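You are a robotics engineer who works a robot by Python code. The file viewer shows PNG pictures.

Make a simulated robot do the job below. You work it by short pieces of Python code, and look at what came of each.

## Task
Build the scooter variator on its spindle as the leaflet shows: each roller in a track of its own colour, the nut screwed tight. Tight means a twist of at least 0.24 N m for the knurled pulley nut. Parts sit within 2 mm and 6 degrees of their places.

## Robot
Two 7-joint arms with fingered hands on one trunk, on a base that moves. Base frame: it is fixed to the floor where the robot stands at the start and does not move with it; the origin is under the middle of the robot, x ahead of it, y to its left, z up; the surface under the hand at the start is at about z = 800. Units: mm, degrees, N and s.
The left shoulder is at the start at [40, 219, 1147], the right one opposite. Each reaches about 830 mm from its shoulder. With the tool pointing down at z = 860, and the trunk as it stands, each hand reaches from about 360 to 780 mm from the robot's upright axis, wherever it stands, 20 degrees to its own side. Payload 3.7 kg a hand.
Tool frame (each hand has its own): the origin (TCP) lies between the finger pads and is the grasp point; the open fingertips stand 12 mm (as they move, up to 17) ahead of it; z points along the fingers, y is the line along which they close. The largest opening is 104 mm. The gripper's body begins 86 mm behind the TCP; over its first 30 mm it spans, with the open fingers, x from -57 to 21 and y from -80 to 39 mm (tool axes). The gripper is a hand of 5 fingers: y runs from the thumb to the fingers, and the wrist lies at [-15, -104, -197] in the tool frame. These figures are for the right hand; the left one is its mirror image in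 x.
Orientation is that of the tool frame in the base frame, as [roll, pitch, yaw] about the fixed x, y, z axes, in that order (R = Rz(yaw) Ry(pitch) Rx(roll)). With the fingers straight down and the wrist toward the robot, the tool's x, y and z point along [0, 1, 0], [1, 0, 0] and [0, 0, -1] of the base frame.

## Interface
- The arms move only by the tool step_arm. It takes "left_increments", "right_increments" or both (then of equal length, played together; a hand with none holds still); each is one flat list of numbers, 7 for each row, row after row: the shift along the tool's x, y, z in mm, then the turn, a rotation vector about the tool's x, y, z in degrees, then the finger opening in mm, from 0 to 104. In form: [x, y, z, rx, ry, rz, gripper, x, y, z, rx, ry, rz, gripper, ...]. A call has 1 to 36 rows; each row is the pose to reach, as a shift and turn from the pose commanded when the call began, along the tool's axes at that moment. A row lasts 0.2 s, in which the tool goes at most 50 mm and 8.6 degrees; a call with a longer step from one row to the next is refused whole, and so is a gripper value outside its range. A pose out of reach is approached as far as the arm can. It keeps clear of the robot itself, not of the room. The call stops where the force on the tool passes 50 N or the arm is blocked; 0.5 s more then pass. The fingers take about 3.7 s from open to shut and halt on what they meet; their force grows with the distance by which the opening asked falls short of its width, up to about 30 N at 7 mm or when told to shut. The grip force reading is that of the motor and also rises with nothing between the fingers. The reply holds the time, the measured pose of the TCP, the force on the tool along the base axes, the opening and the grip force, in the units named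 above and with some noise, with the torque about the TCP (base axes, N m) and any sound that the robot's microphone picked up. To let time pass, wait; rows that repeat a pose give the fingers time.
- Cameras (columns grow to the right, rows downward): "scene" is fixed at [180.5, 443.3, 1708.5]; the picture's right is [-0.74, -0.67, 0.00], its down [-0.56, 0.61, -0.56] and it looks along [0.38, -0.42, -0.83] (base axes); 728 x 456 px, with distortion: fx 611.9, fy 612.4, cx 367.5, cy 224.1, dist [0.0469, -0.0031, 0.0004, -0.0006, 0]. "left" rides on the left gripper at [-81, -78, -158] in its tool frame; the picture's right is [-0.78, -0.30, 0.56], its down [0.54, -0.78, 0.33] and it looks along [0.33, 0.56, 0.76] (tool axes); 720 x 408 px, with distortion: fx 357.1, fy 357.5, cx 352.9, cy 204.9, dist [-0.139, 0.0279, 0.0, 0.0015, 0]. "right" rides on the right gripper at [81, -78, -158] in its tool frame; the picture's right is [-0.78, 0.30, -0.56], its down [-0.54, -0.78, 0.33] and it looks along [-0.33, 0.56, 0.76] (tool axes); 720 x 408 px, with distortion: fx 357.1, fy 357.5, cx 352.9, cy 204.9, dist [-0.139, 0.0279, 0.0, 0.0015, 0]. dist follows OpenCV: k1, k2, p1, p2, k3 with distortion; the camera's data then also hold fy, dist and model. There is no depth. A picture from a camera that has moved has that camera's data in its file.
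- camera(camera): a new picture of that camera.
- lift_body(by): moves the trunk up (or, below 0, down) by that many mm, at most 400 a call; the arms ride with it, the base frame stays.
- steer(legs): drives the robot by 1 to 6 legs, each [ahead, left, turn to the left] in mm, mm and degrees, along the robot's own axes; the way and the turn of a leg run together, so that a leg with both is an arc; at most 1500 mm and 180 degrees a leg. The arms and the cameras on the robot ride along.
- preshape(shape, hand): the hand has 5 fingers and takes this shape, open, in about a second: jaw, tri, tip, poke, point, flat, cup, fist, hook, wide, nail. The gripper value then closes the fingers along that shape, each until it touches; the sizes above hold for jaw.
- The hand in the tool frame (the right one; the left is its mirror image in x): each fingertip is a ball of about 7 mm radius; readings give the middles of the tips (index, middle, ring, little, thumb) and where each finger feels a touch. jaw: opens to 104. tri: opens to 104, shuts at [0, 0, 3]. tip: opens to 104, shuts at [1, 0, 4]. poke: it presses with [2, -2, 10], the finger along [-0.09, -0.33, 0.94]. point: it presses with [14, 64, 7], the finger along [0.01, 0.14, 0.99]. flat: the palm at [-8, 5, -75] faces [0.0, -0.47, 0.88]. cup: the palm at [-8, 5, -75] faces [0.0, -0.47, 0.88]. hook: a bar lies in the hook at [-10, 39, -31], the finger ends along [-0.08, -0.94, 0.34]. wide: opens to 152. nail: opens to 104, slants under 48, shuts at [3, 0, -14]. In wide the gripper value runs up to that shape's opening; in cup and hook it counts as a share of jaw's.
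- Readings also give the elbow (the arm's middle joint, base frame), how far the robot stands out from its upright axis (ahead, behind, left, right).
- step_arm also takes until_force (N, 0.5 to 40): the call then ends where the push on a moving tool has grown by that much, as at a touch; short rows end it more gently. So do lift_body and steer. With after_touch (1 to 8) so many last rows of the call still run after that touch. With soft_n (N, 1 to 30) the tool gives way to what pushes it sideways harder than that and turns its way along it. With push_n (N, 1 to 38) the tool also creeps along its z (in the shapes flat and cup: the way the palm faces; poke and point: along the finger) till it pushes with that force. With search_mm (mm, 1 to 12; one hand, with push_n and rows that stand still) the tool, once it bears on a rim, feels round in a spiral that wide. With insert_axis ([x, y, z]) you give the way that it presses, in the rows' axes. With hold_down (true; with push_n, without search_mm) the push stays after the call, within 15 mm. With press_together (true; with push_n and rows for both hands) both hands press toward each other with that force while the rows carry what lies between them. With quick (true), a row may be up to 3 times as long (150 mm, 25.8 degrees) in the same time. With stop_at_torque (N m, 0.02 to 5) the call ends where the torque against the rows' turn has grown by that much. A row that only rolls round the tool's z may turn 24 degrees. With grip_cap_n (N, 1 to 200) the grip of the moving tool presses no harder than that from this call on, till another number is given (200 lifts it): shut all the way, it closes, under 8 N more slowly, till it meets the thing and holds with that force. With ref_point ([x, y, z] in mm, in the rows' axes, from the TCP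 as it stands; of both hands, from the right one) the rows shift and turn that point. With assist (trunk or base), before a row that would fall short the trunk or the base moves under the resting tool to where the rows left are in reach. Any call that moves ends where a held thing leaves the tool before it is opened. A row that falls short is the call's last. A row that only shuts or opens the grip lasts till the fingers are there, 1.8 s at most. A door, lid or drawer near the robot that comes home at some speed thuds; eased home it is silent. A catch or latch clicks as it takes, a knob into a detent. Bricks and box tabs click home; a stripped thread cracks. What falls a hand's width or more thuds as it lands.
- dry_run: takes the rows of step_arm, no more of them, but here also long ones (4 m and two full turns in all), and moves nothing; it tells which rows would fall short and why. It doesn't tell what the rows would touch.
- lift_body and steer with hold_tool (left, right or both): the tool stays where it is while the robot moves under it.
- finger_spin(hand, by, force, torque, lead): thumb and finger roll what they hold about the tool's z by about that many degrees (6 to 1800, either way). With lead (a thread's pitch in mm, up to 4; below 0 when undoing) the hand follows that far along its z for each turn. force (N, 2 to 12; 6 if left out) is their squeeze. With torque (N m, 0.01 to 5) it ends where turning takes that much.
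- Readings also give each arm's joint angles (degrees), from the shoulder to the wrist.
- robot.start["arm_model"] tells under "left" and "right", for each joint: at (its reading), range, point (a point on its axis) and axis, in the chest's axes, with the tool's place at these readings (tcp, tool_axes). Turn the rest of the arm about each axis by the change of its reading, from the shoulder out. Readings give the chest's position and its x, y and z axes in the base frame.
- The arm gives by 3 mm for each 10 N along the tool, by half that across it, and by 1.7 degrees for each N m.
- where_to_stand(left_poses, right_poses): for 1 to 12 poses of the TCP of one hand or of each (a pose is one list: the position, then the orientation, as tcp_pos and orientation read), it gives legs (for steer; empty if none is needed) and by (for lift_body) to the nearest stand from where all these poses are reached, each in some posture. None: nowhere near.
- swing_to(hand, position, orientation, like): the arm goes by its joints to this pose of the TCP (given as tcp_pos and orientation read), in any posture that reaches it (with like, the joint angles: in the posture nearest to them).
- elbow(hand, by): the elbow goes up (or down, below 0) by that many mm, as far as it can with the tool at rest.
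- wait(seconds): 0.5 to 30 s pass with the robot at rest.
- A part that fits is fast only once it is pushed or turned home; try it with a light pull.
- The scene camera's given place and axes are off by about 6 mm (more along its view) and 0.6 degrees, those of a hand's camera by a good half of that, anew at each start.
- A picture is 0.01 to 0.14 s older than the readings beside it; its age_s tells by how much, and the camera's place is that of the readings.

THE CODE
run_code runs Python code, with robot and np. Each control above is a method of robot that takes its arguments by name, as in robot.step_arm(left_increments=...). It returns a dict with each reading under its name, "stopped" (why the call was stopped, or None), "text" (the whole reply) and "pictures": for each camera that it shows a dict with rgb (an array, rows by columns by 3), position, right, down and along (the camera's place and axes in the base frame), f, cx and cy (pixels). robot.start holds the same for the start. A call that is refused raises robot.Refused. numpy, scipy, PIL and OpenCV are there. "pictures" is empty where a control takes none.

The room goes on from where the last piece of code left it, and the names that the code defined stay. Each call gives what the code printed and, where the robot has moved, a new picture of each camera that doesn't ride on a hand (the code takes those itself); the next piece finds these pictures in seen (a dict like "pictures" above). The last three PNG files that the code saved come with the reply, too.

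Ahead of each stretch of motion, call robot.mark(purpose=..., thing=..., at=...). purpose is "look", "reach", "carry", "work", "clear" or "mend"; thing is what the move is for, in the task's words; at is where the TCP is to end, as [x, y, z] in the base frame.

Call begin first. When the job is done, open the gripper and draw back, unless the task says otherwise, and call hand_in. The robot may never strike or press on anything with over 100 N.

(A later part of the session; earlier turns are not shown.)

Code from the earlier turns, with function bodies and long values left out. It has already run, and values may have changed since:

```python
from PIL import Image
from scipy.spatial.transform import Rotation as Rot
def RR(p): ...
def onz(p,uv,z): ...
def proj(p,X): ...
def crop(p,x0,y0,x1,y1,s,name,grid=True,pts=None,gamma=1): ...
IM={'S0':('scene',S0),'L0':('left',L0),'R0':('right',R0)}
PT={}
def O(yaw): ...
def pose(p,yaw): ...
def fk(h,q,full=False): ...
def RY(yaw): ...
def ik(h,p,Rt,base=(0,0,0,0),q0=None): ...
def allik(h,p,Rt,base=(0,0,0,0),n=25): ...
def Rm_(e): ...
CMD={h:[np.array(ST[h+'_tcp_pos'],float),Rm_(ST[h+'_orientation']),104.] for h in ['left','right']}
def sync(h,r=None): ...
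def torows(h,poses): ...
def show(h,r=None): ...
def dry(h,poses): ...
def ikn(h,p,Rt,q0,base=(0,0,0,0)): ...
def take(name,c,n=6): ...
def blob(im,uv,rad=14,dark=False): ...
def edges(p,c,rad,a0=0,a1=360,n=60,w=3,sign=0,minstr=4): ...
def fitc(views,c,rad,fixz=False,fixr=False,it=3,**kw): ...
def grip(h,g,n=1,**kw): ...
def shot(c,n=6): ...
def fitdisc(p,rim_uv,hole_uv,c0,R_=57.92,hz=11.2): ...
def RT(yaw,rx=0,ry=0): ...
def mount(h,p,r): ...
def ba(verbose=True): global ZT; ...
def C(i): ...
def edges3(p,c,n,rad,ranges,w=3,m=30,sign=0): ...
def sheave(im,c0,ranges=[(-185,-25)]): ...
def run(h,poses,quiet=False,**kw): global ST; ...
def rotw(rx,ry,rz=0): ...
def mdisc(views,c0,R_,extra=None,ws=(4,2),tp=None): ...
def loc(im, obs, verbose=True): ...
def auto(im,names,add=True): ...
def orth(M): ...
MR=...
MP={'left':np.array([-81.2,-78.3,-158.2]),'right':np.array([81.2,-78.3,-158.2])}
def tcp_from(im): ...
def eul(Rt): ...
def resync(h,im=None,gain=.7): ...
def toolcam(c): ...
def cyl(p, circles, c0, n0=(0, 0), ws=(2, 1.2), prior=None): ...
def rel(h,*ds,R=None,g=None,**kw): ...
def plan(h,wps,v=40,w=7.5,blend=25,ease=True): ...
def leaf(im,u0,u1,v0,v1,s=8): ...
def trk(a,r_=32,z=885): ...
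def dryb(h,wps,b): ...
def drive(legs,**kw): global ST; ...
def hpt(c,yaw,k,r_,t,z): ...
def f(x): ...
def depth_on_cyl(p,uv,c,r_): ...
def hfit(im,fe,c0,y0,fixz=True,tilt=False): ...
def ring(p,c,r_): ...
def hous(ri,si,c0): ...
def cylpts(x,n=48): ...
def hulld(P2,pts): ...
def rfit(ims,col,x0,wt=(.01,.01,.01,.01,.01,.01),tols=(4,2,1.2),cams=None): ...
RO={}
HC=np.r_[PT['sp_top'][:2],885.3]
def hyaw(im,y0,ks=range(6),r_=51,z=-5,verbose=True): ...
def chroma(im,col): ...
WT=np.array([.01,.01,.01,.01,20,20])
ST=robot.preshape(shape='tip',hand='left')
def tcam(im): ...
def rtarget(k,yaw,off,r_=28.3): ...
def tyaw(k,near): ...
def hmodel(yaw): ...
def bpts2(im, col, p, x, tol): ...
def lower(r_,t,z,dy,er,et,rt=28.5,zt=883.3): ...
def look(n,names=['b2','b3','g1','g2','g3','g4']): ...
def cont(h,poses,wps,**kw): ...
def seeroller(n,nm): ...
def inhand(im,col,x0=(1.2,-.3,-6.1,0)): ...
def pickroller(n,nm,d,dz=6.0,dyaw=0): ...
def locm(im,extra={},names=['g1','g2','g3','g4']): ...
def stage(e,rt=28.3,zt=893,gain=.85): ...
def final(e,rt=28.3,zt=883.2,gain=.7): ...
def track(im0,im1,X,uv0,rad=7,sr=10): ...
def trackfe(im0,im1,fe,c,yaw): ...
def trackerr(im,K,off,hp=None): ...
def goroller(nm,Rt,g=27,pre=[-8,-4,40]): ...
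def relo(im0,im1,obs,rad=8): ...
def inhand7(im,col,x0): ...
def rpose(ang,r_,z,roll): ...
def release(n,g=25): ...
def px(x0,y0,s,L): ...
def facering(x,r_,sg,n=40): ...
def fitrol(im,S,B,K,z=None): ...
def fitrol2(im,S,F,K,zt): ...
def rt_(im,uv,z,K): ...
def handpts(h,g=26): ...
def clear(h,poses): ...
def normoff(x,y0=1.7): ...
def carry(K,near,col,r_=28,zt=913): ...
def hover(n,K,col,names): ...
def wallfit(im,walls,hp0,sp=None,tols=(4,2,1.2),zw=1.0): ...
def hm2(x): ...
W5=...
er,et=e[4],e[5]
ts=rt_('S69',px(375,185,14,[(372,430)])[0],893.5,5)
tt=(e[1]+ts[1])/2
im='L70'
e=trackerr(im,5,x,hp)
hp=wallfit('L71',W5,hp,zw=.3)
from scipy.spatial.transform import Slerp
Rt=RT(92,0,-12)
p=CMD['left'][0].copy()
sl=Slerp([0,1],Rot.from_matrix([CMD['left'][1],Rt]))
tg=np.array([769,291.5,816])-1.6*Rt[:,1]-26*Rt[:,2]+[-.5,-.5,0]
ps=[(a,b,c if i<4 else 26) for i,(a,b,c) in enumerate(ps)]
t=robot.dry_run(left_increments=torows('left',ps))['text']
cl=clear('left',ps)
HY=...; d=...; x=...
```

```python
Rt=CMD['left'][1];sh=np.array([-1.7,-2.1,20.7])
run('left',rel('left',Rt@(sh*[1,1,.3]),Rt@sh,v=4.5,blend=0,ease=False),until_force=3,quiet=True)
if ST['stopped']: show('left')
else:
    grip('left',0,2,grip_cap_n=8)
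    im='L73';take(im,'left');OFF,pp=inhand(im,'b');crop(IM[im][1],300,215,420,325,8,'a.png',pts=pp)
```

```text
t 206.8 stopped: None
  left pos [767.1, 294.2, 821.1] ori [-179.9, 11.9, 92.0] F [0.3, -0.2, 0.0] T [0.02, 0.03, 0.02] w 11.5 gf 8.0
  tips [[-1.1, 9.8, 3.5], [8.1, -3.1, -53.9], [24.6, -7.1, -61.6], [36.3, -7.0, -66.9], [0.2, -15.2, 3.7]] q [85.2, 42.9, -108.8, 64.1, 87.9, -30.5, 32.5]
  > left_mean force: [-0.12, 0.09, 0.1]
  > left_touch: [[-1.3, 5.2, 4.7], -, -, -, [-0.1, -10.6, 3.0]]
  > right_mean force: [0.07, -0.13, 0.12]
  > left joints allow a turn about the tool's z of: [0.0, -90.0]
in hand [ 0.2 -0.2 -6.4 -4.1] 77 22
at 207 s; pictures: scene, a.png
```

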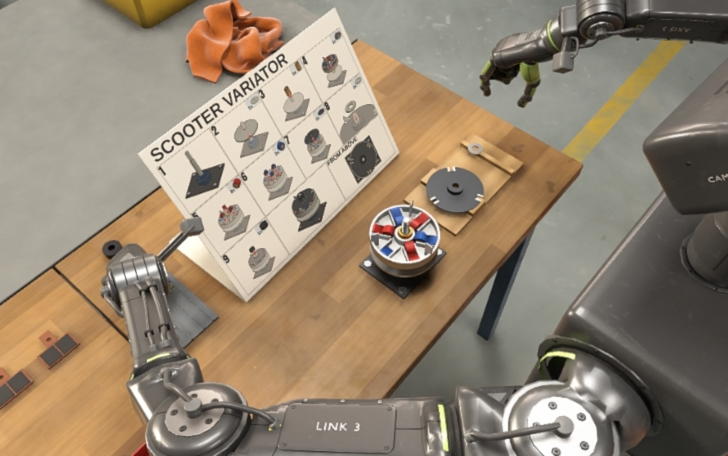

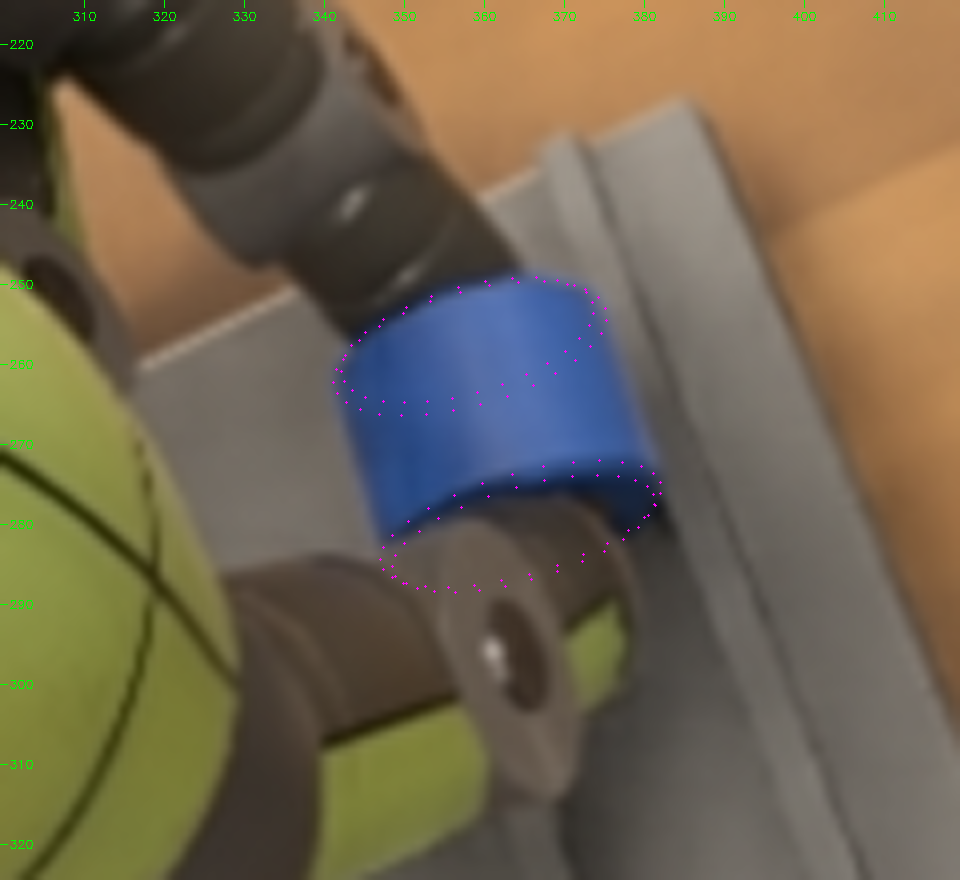

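```python
OFF=np.array([.8,-1.2,-4.5,-1.])
if carry(1,88,'blue',28,910):
    im='L74';take(im,'left');take('S74','scene');x,pp=inhand(im,'b')
    crop(IM[im][1],320,150,540,360,5,'a.png',pts=proj(C(im),hm2(np.r_[HC,HY])))
```

```text
[(40, 13), (51, 13), (55, 5), (47, 4), (41, 0), (43, 0), (54, 1), (65, 1), (84, 1), (104, 1), (123, 1), (139, 1), (153, 1), (166, 1), (162, 1), (156, 1), (154, 1)]
t 210.8 stopped: None
  left pos [505.6, 14.1, 911.3] ori [-179.9, 0.0, 89.5] F [-0.5, 1.2, 0.2] T [0.01, 0.05, 0.02] w 11.5 gf 8.2
  tips [[-1.1, 9.8, 3.5], [7.8, -2.0, -59.3], [26.0, -4.4, -65.2], [37.0, -4.1, -70.9], [-0.9, -15.2, 3.5]] q [101.1, 19.4, -107.7, 126.0, 54.6, -84.4, 111.7]
  > left_touch: [[-1.4, 5.0, 4.4], -, -, -, [-0.1, -9.9, 3.0]]
  > left joints allow a turn about the tool's z of: [70.0, -80.0]
in hand [ 0.2 -0.2 -6.4 -3.4] 77 21
at 211 s; pictures: scene, a.png
```

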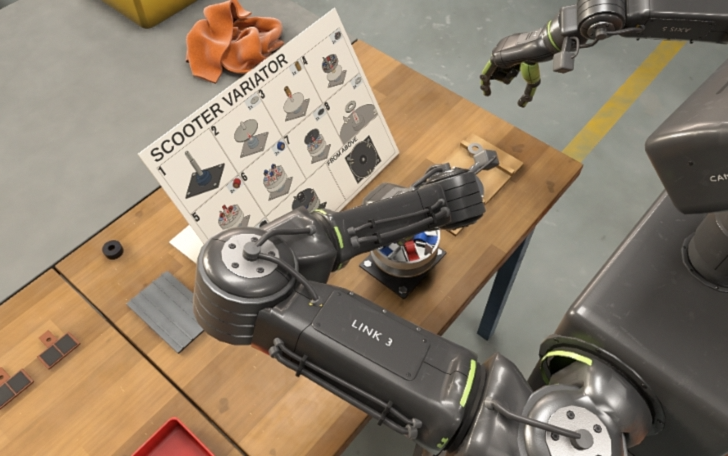

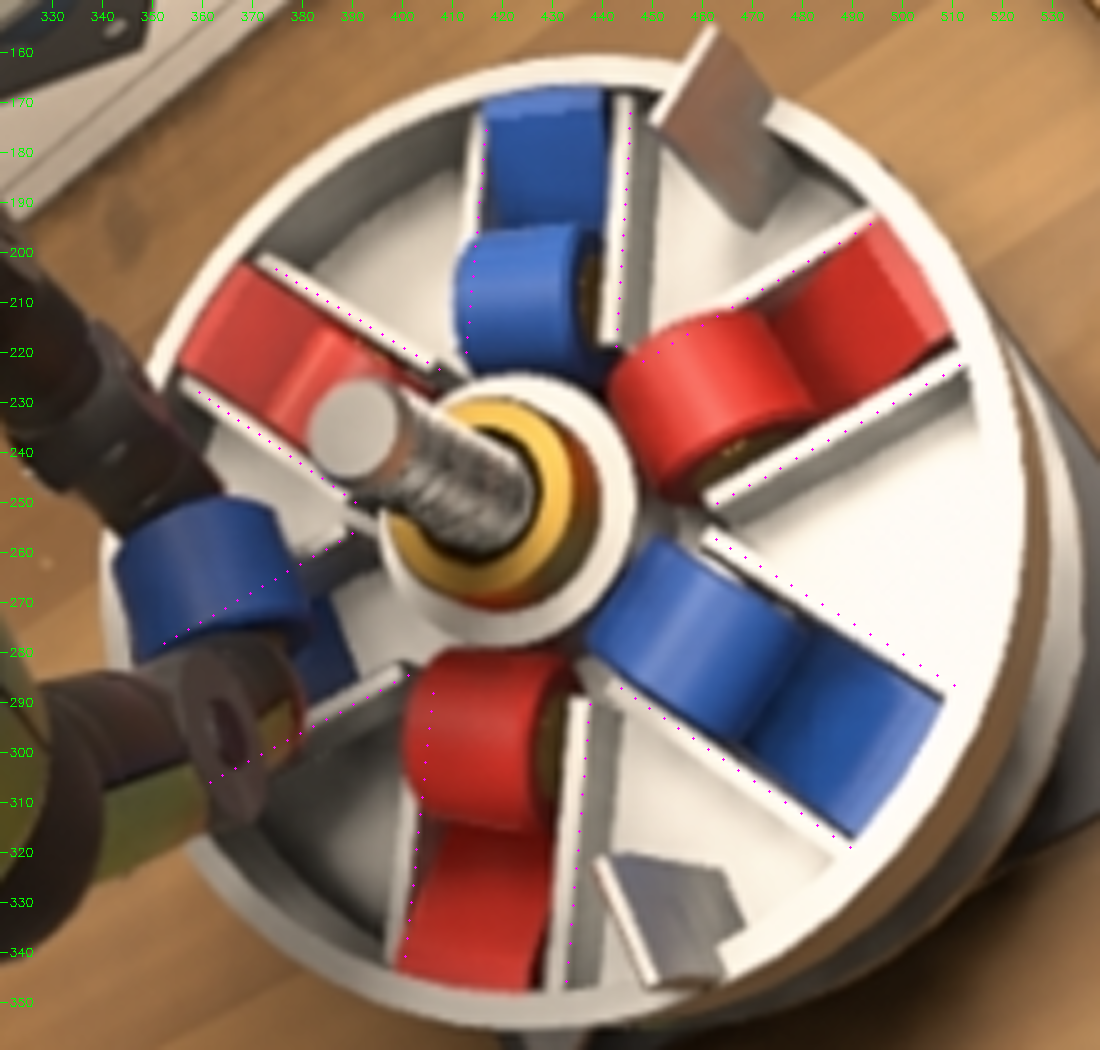

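```python
W1=[((k+2)%6,s,a,b) for k,s,a,b in W5]
hp=wallfit('L74',W1,np.r_[HC,HY],zw=.3);x=normoff(x,-.5);x[3]=-1;e=trackerr('L74',1,x,hp)
er,et=e[4],e[5];d=((27.8-e[0])*er-e[1]*et)*.8;Rn=rotw(0,0,-e[3])@CMD['left'][1];dz=hp[2]-6.5+13.5-e[2]
run('left',rel('left',d+[0,0,-3],d+[0,0,dz],R=Rn,v=4.5,blend=0,ease=False),until_force=2.5)
im='L75';take(im,'left');hp=wallfit(im,W1,hp,zw=.3)
x,pp=inhand(im,'b');x=normoff(x,-.5);x[3]=-1;e=trackerr(im,1,x,hp)
crop(IM[im][1],300,170,470,330,7,'a.png',pts=np.r_[pp,proj(C(im),hm2(hp))],gamma=.7)
```

```text
housing [505.3 -16.4 887.2  27.9] 194 mad 0.12 [0.4 0.6]
roller r 28.4 t 1.5 z 906.5 dyaw 0.4
t 211.8 stopped: None
  left pos [507.3, 12.6, 898.8] ori [-179.8, -0.2, 88.7] F [0.5, -0.2, 0.5] T [-0.01, 0.02, 0.01] w 10.7 gf 7.7
  tips [[-1.3, 10.6, 3.7], [7.8, -2.0, -59.3], [26.0, -4.4, -65.2], [37.0, -4.1, -70.9], [-0.9, -13.2, 2.4]] q [99.6, 19.2, -108.9, 125.3, 52.5, -83.6, 111.6]
  > left_touch: [[-1.4, 7.4, 4.5], -, -, -, [-1.4, -8.0, 2.1]]
  > left joints allow a turn about the tool's z of: [60.0, -80.0]
housing [505.4 -16.6 887.9  28. ] 191 mad 0.12 [-0.5  0.8]
in hand [ 1.4 -0.1 -6.3  1. ] 75 14
roller r 27.2 t -0.2 z 897.4 dyaw -0.1
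at 212 s; pictures: scene, a.png
```

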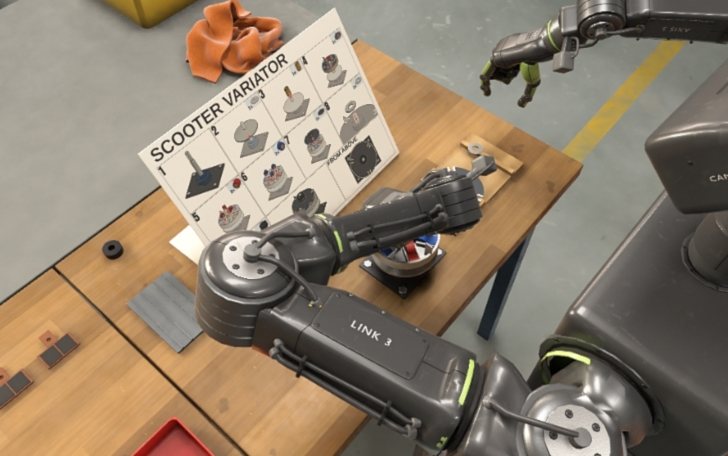

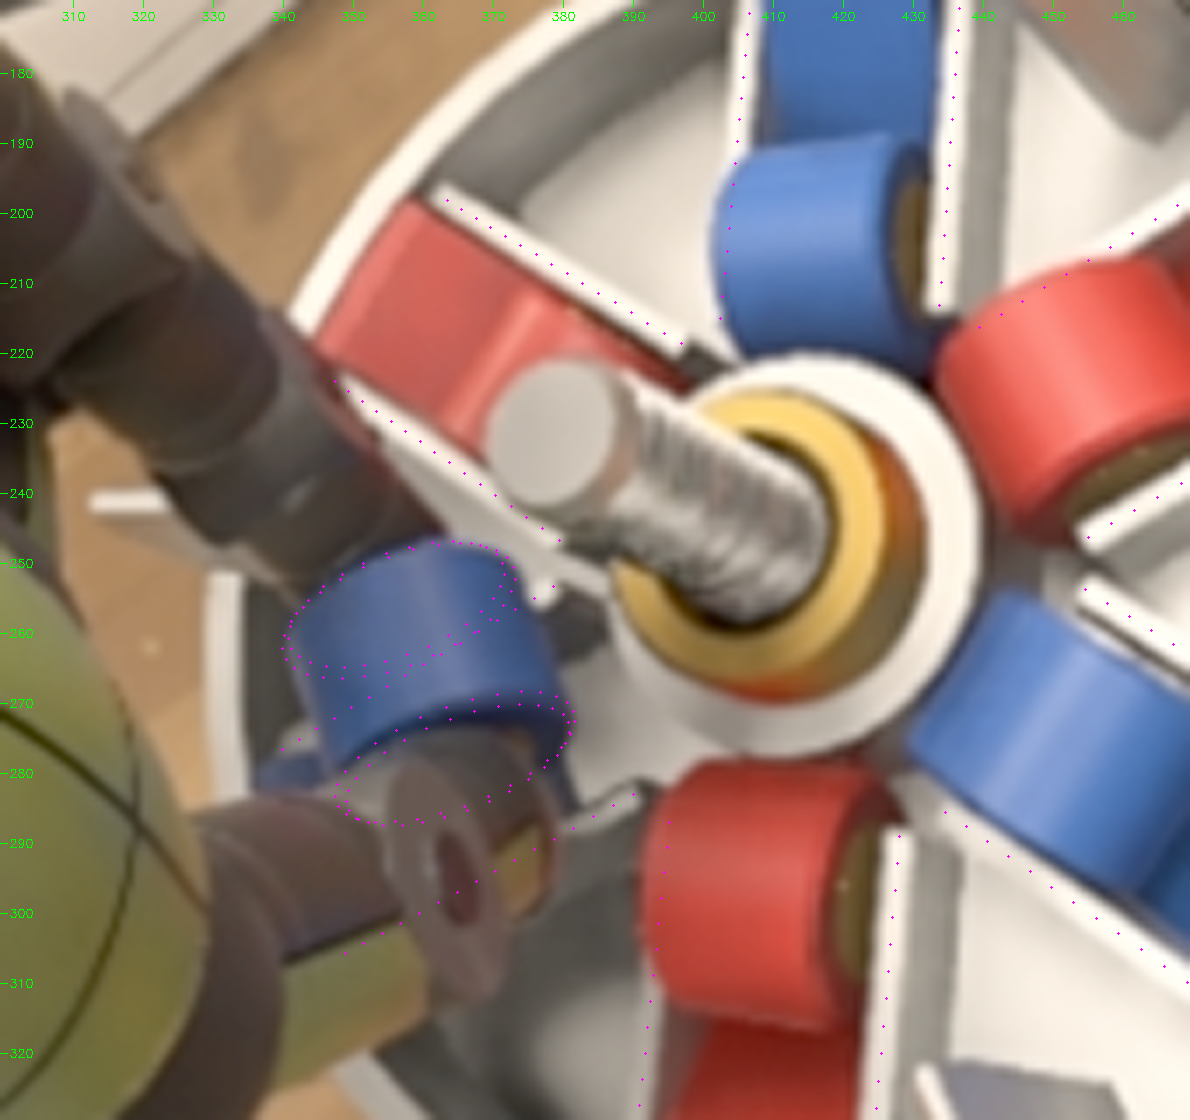

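```python
x,pp=inhand('L75','b');x=normoff(x,.7);x[3]=0;e=trackerr('L75',1,x,hp)
d=(27.6-e[0])*er*.8-(e[1]-.3)*et*.9;dz=hp[2]-6.5+11.3-e[2];print(d,dz)
run('left',rel('left',d+[0,0,dz],v=3,blend=0,ease=False),until_force=2.5)
im='L76';take(im,'left');hp=wallfit(im,W1,hp,zw=.3)
x,pp=inhand(im,'b');x=normoff(x,x[0]-.7);x[3]=0;e=trackerr(im,1,x,hp)
if abs(e[1])<.8:
    run('left',rel('left',-e[1]*et*.5+[0,0,-5.3],v=3,blend=0,ease=False),until_force=2.5)
    im='L77';take(im,'left');hp=wallfit(im,W1,hp,zw=.3)
    x,pp=inhand(im,'b');x=normoff(x,x[0]-.7);x[3]=0;e=trackerr(im,1,x,hp)
crop(IM[im][1],300,170,470,330,7,'a.png',pts=np.r_[pp,proj(C(im),hm2(hp))],gamma=.7)
```

```text
in hand [ 1.4 -0.1 -6.3  1. ] 75 14
roller r 28.4 t -1.3 z 895.0 dyaw 0.9
[-1.5 -0.6  0. ] -2.344041975229061
t 212.4 stopped: None
  left pos [504.4, 13.2, 897.6] ori [-179.9, -0.2, 88.8] F [-0.1, 0.0, -1.2] T [-0.04, 0.01, -0.01] w 10.7 gf 7.9
  tips [[-1.3, 10.6, 3.7], [7.8, -2.0, -59.3], [26.0, -4.4, -65.2], [37.0, -4.1, -70.9], [-0.9, -13.2, 2.4]] q [99.9, 18.7, -109.8, 125.6, 52.2, -83.2, 112.7]
  > left_touch: [[-0.2, 7.6, 3.7], -, -, -, [-1.2, -8.7, 3.0]]
  > left joints allow a turn about the tool's z of: [60.0, -80.0]
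housing [505.7 -16.8 886.5  28. ] 185 mad 0.11 [-0.1  0.3]
in hand [ 1.9  0.  -6.3 -2.9] 71 23
roller r 27.6 t 0.7 z 891.0 dyaw 0.9
t 213.2 stopped: None
  left pos [506.6, 11.9, 891.0] ori [-179.8, -0.2, 88.8] F [1.0, -0.4, 0.3] T [0.02, 0.01, -0.02] w 10.7 gf 8.0
  tips [[-1.3, 10.6, 3.7], [7.8, -2.0, -59.3], [26.0, -4.4, -65.2], [37.0, -4.1, -70.9], [-0.9, -13.2, 2.4]] q [99.3, 18.5, -110.3, 125.2, 51.4, -83.1, 112.9]
  > left_touch: [[-1.1, 7.9, 4.4], -, -, -, [-1.7, -8.0, 2.1]]
  > left joints allow a turn about the tool's z of: [60.0, -80.0]
housing [504.7 -16.1 887.5  29.3] 170 mad 0.13 [-0.1  0.7]
in hand [ 2.1  0.1 -6.4 -4. ] 72 24
roller r 27.3 t -1.2 z 887.4 dyaw -0.3
at 213 s; pictures: scene, a.png
```

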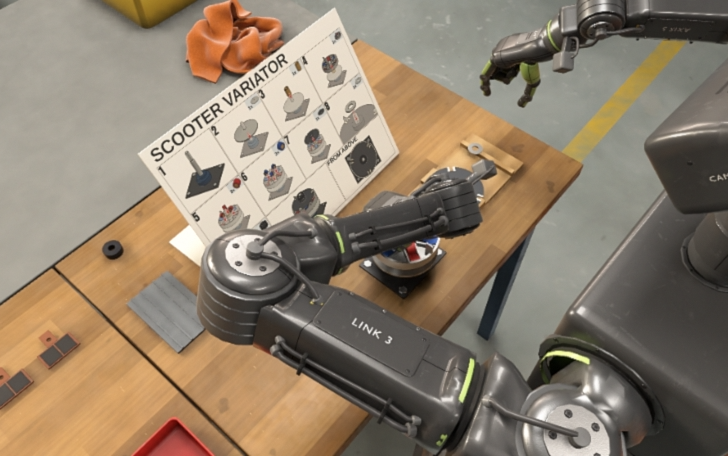

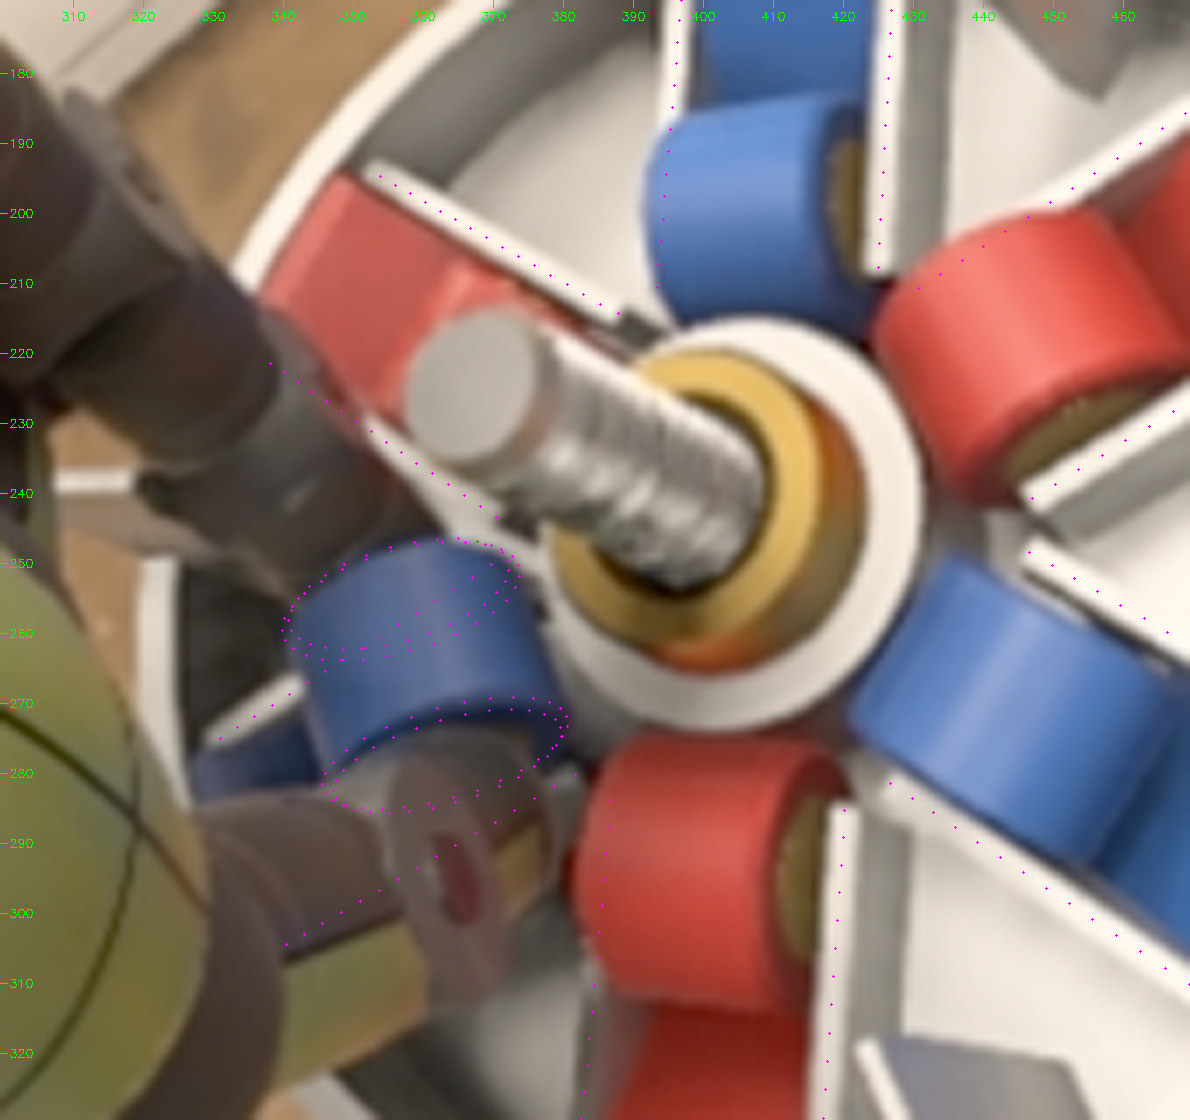

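```python
release(78,20);hp=wallfit('L78',W1,hp,zw=.3)
```

```text
t 214.5 stopped: None
  left pos [506.1, 11.8, 890.8] ori [-179.8, -0.2, 88.8] F [0.2, 0.5, -0.1] T [0.03, 0.0, 0.01] w 18.1 gf 0.0
  tips [[0.3, 18.3, 3.8], [9.3, -3.9, -51.5], [24.9, -5.6, -58.7], [36.7, -6.8, -65.3], [-0.1, -16.6, 3.0]] q [99.2, 18.5, -110.3, 125.3, 51.4, -83.1, 112.9]
  > left_mean force: [0.39, -0.09, 0.29]
  > right_mean force: [0.18, 0.23, 0.0]
  > left joints allow a turn about the tool's z of: [60.0, -80.0]
housing [505.9 -15.7 886.9  29.6] 168 mad 0.13 [0.1 0.5]
at 214 s; pictures: scene, a.png
```

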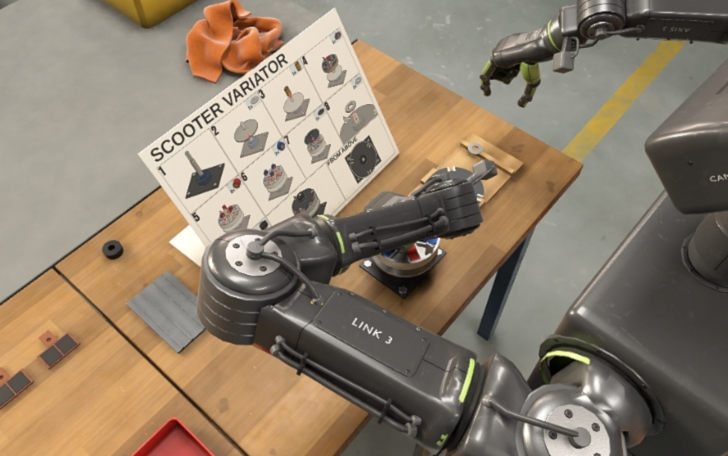

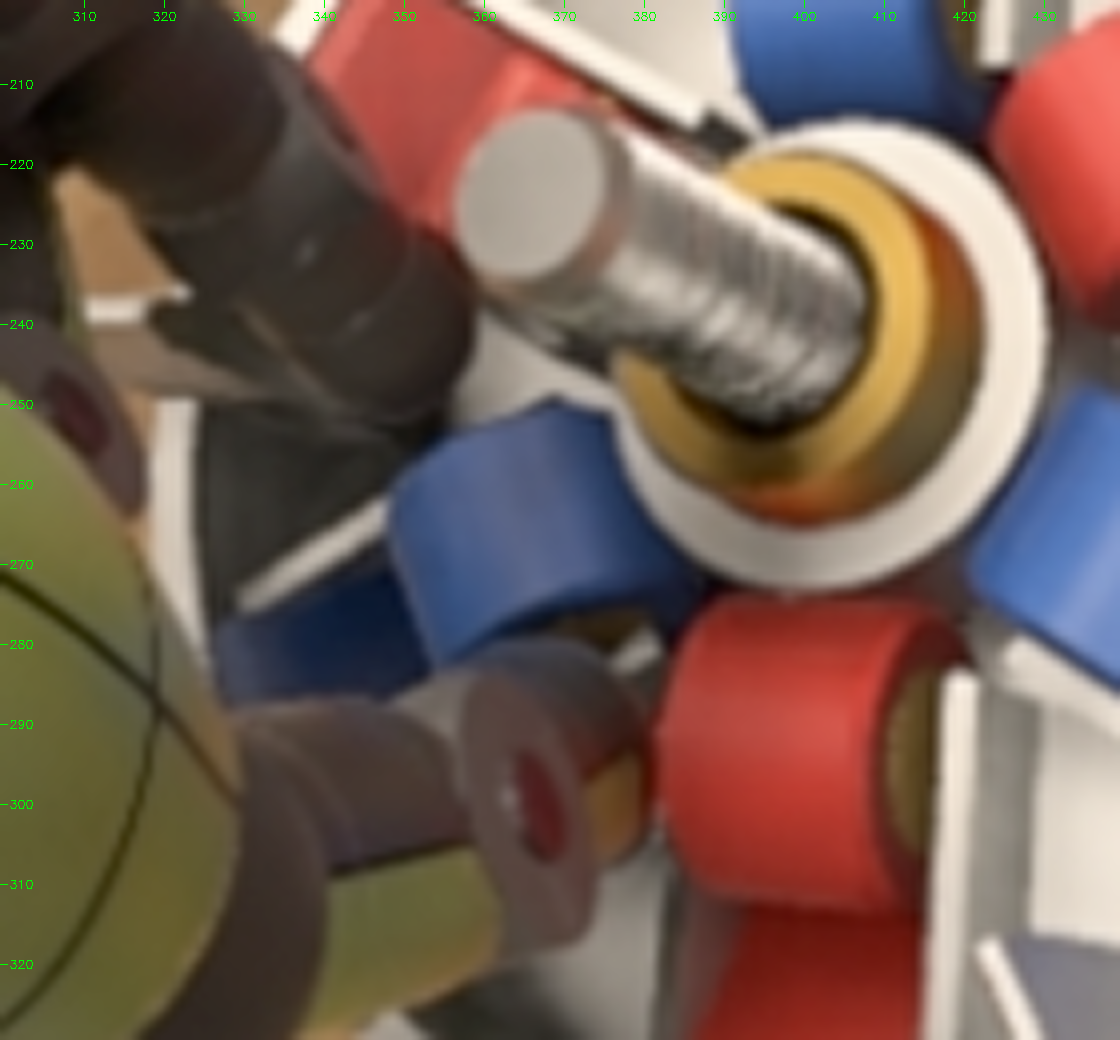

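```python
HY=29.6
take('R78','right')
a=crop(IM['L60'][1],320,60,440,180,8,None,gamma=.6);b=crop(IM['R78'][1],40,105,200,265,6,None,gamma=.7)
Image.fromarray(np.hstack([a,b])).save('a.png')
def camat(h,p,Rt):
    q=dict(IM['L60' if h=='left' else 'R78'][1]);M=MR[h]@Rt.T
    q.update(position=np.array(p)+Rt@MP[h],right=M[0],down=M[1],along=M[2]);return q
for p,y in [((520,150,930),55),((500,150,900),55),((540,130,900),60),((520,150,900),40),((560,130,920),55),((560,120,900),80)]:
    q=camat('left',p,RY(y));print(p,y,q['position'].round(),proj(q,np.array([HC+[0,0,15]+d for d in ([0,0,0],[50,0,0],[-50,0,0],[0,50,0],[0,-50,0])])).round().tolist(),clear('left',[(p,RY(y),30)]*2)[1])
```

```text
(520, 150, 930) 55 [ 409.  128. 1088.] [[522.0, 50.0], [454.0, 45.0], [607.0, 59.0], [490.0, 117.0], [549.0, -10.0]] (148, 8)
(500, 150, 900) 55 [ 389.  128. 1058.] [[479.0, 15.0], [413.0, 15.0], [565.0, 17.0], [444.0, 83.0], [510.0, -46.0]] (150, 8)
(540, 130, 900) 60 [ 432.   99. 1058.] [[555.0, 54.0], [471.0, 40.0], [665.0, 75.0], [508.0, 136.0], [595.0, -20.0]] (118, 8)
(520, 150, 900) 40 [ 407.  158. 1058.] [[445.0, 17.0], [380.0, 31.0], [526.0, 0.0], [429.0, 81.0], [458.0, -37.0]] (130, 8)
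(560, 130, 920) 55 [ 449.  108. 1078.] [[575.0, 74.0], [491.0, 64.0], [683.0, 90.0], [540.0, 155.0], [605.0, 3.0]] (109, 8)
(560, 120, 900) 80 [ 469.   54. 1058.] [[664.0, 158.0], [569.0, 94.0], [801.0, 252.0], [567.0, 241.0], [766.0, 71.0]] (98, 1)
at 214 s; pictures: a.png
```

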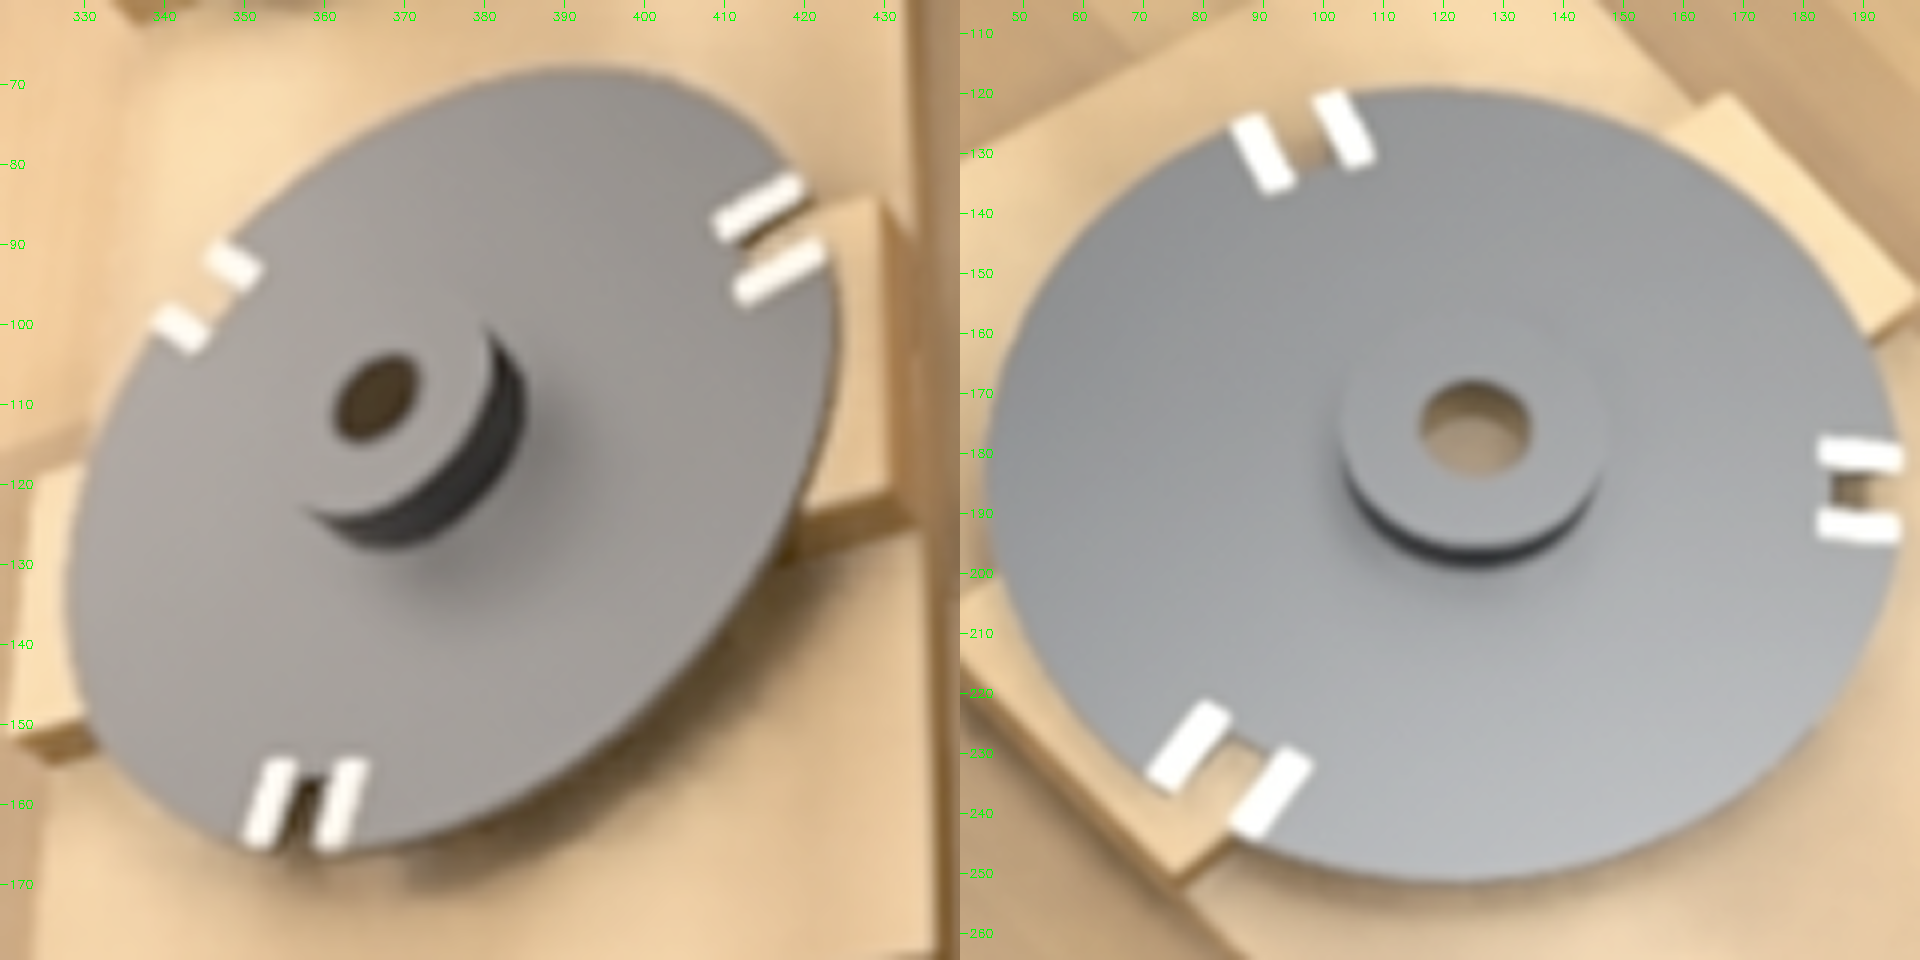

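```python
def run2(pl,pr,**kw):
    global ST
    n=max(len(pl),len(pr));pl=list(pl)+[pl[-1]]*(n-len(pl));pr=list(pr)+[pr[-1]]*(n-len(pr))
    L_,R_=torows('left',pl),torows('right',pr);t=robot.dry_run(left_increments=L_,right_increments=R_)['text']
    cl=min(min(clear('left',pl)),min(clear('right',pr)));print('leaflet',cl)
    if 'every row' not in t or cl[0]<20: print(t);return False
    ST=robot.step_arm(left_increments=L_,right_increments=R_,**kw)
    for h,ps in(('left',pl),('right',pr)):
        CMD[h]=[np.array(ps[-1][0],float),ps[-1][1],ps[-1][2]]
        if ST['stopped']: sync(h)
    show('left');show('right');return True
a=onz(C('L60'),px(320,60,8,[(455,478)])[0],830.3);print(a,[(z,((proj(C('L60'),np.r_[a[:2],z])-[320,60]+.5)*8).round()) for z in (822,821,820,819)])
p=CMD['left'][0];pl=plan('left',[(np.r_[p[:2],950],None,None),([510,170,965],22,None)],v=38,w=8,blend=22)
pl=[(a,b,c if i<3 else 42) for i,(a,b,c) in enumerate(pl)]
tg=np.r_[PT['plate'][:2],856]-1.5*RY(106)[:,1]
pr=plan('right',[(tg+[1,-8,30],106,42),(tg,106,42)],v=24,blend=25)
robot.mark(purpose='reach',thing='ramp plate',at=[524,-188,831])
if run2(pl,pr):
    take('R79','right');take('L79','left');take('S79','scene');HY=hyaw('S79',HY)
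    crop(IM['R79'][1],230,160,500,390,4,'a.png',gamma=.7);crop(IM['L79'][1],0,0,720,408,2,'b.png')
```

```text
[ 513.3 -173.5  830.3] [(822, array([492., 515.])), (821, array([497., 519.])), (820, array([501., 524.])), (819, array([505., 528.]))]
leaflet (122, 1)
t 217.5 stopped: None
  left pos [512.4, 172.9, 965.4] ori [-180.0, -0.3, 22.2] F [0.1, 0.3, 0.6] T [0.0, 0.03, -0.02] w 42.8 gf 0.0
  tips [[-0.4, 28.3, 4.3], [9.6, -3.4, -47.4], [24.8, -7.1, -55.5], [36.3, -8.5, -62.6], [-0.3, -28.9, 2.9]] q [108.9, 65.1, -108.4, 120.7, 106.7, -49.2, -18.3]
  > left joints allow a turn about the tool's z of: [170.0, -160.0]
  > right joints allow a turn about the tool's z of: [310.0, -30.0]
t 217.5 stopped: None
  right pos [520.2, -189.3, 856.0] ori [-179.9, -0.3, 106.5] F [0.3, -0.4, 0.1] T [0.0, 0.0, 0.02] w 42.5 gf 0.1
  tips [[0.9, 28.7, 4.1], [-8.9, -3.6, -47.1], [-24.7, -8.2, -54.3], [-36.1, -7.8, -62.3], [0.2, -28.5, 2.9]] q [59.2, 63.7, -76.1, 131.7, -139.3, 65.8, -122.8]
  > left joints allow a turn about the tool's z of: [170.0, -160.0]
  > right joints allow a turn about the tool's z of: [310.0, -30.0]
hyaw S79 {0: (30.2, 18.0), 1: (29.3, 19.0), 2: (28.6, 16.8), 3: (29.1, 20.2), 4: (29.8, 17.2), 5: (30.3, 19.4)} 29.55
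at 218 s; pictures: scene, a.png, b.png
```

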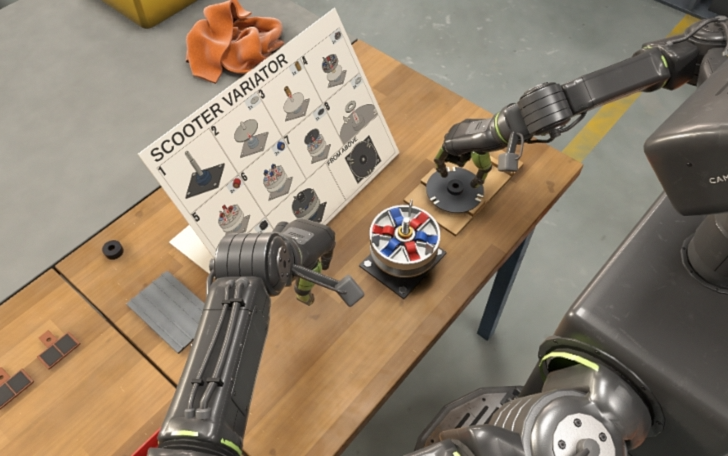

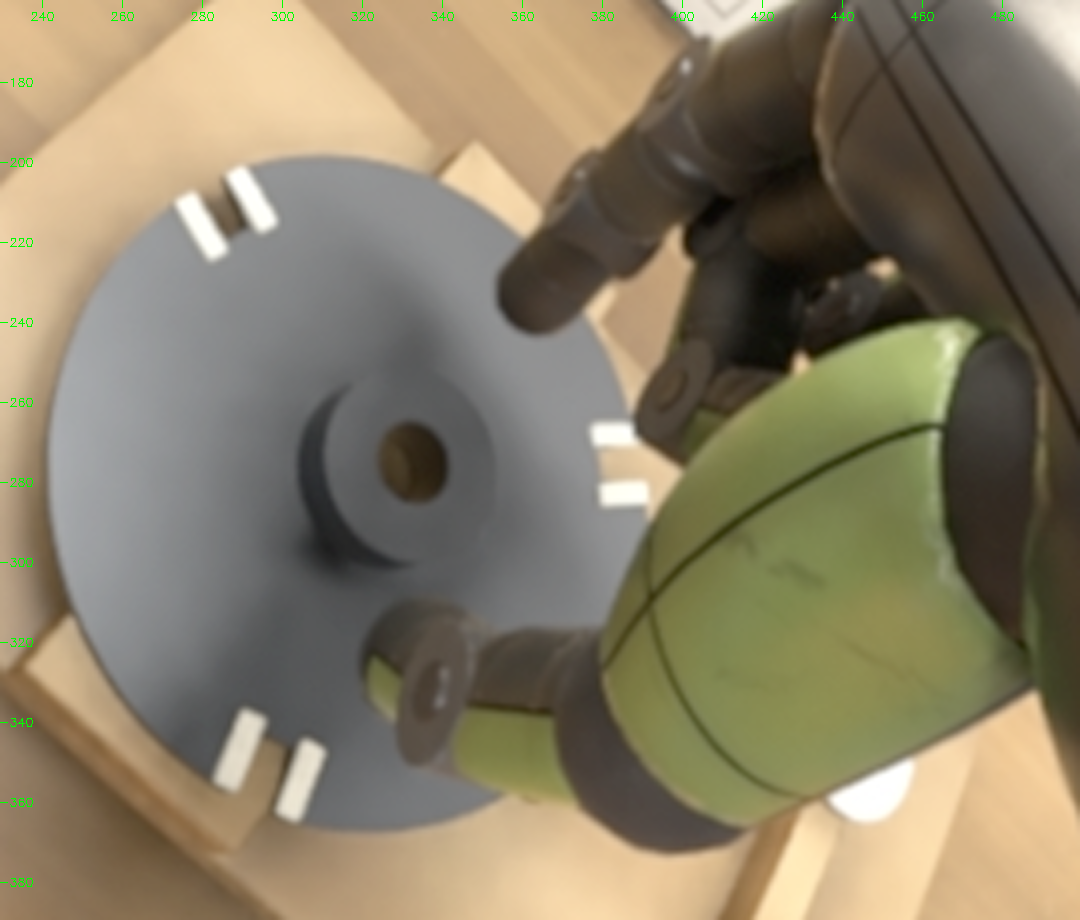

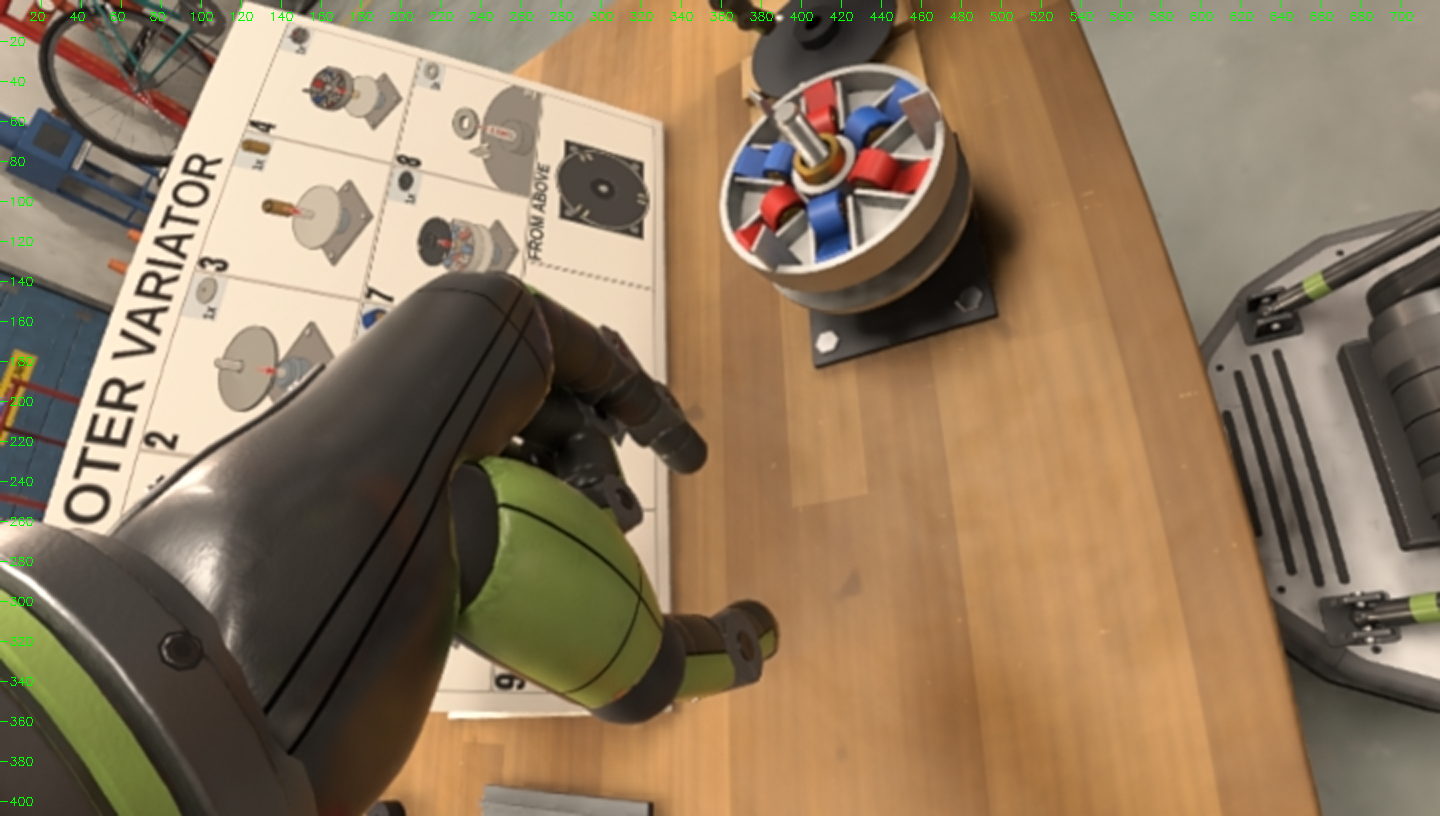

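```python
for im in('R79','R78'): locm(im)
def az(im,c): d=C(im)['position']-c;return np.degrees(np.arctan2(d[1],d[0]))
c=PT['plate'];V=['R79','R78','L60','L59']
xh,_=fitc([(C(i),0,360) for i in V],c,6.4,w=2)
xt,Et=fitc([(C(i),az(i,c)-60,az(i,c)+60) for i in V],c,15,w=1.5,sign=-1)
xb,Eb=fitc([(C(i),az(i,c)-55,az(i,c)+55) for i in V],c-[0,0,8],15,w=1.5,sign=1)
xd,Ed=fitc([(C(i),0,360) for i in V[1:]]+[(C('R79'),40,170)],c-[0,0,10],52.5,w=2)
for i,(p,et_),(_,eb) in zip(V,Et,Eb):
    zz=np.arange(815,835,.05);f=lambda e:zz[np.argmin([abs(np.median(np.linalg.norm(onz(p,e,z)[:,:2]-xt[:2],axis=1)-xt[3])) for z in zz])]
    print(i,f(et_).round(1),f(eb).round(1))
cir=lambda x,n=40:np.c_[x[0]+x[3]*np.cos(np.linspace(0,6.283,n)),x[1]+x[3]*np.sin(np.linspace(0,6.283,n)),np.full(n,x[2])]
P=np.vstack([cir(q) for q in(xh,xt,xb,xd)])
a=crop(IM['L60'][1],345,88,395,138,16,None,gamma=.6,pts=proj(C('L60'),P));b=crop(IM['R79'][1],290,235,370,315,10,None,gamma=.6,pts=proj(C('R79'),P))
Image.fromarray(np.hstack([a,b])).save('a.png');pt,Rt=tcp_from('R79');print(pt,Rt.T@(xh[:3]-pt))
```

```text
R79 err [0.69, 0.17, 0.72, -0.02, -0.04, 0.04] res {'g1': [0.1, 0.1], 'g2': [0.0, 0.2], 'g3': [0.5, -0.3], 'g4': [-0.6, -0.0]}
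R78 err [0.34, -0.49, 0.37, -0.06, -0.04, 0.05] res {'g1': [0.1, 0.1], 'g2': [-0.2, 0.2], 'g3': [0.0, -0.1], 'g4': [0.1, -0.4]}
circle [524.94, -188.15, 830.05, 6.13] mad 0.13 [60, 60, 60, 60]
circle [524.96, -188.25, 829.44, 14.89] mad 0.07 [60, 60, 60, 60]
circle [524.84, -188.02, 821.17, 14.94] mad 0.05 [50, 60, 60, 60]
circle [524.94, -188.06, 820.33, 52.93] mad 0.12 [59, 59, 59, 60]
R79 829.6 820.5
R78 829.2 821.3
L60 829.5 820.8
L59 829.3 820.8
[ 520.2 -189.3  856.3] [-0.3  4.9 26.3]
at 218 s; pictures: a.png
```

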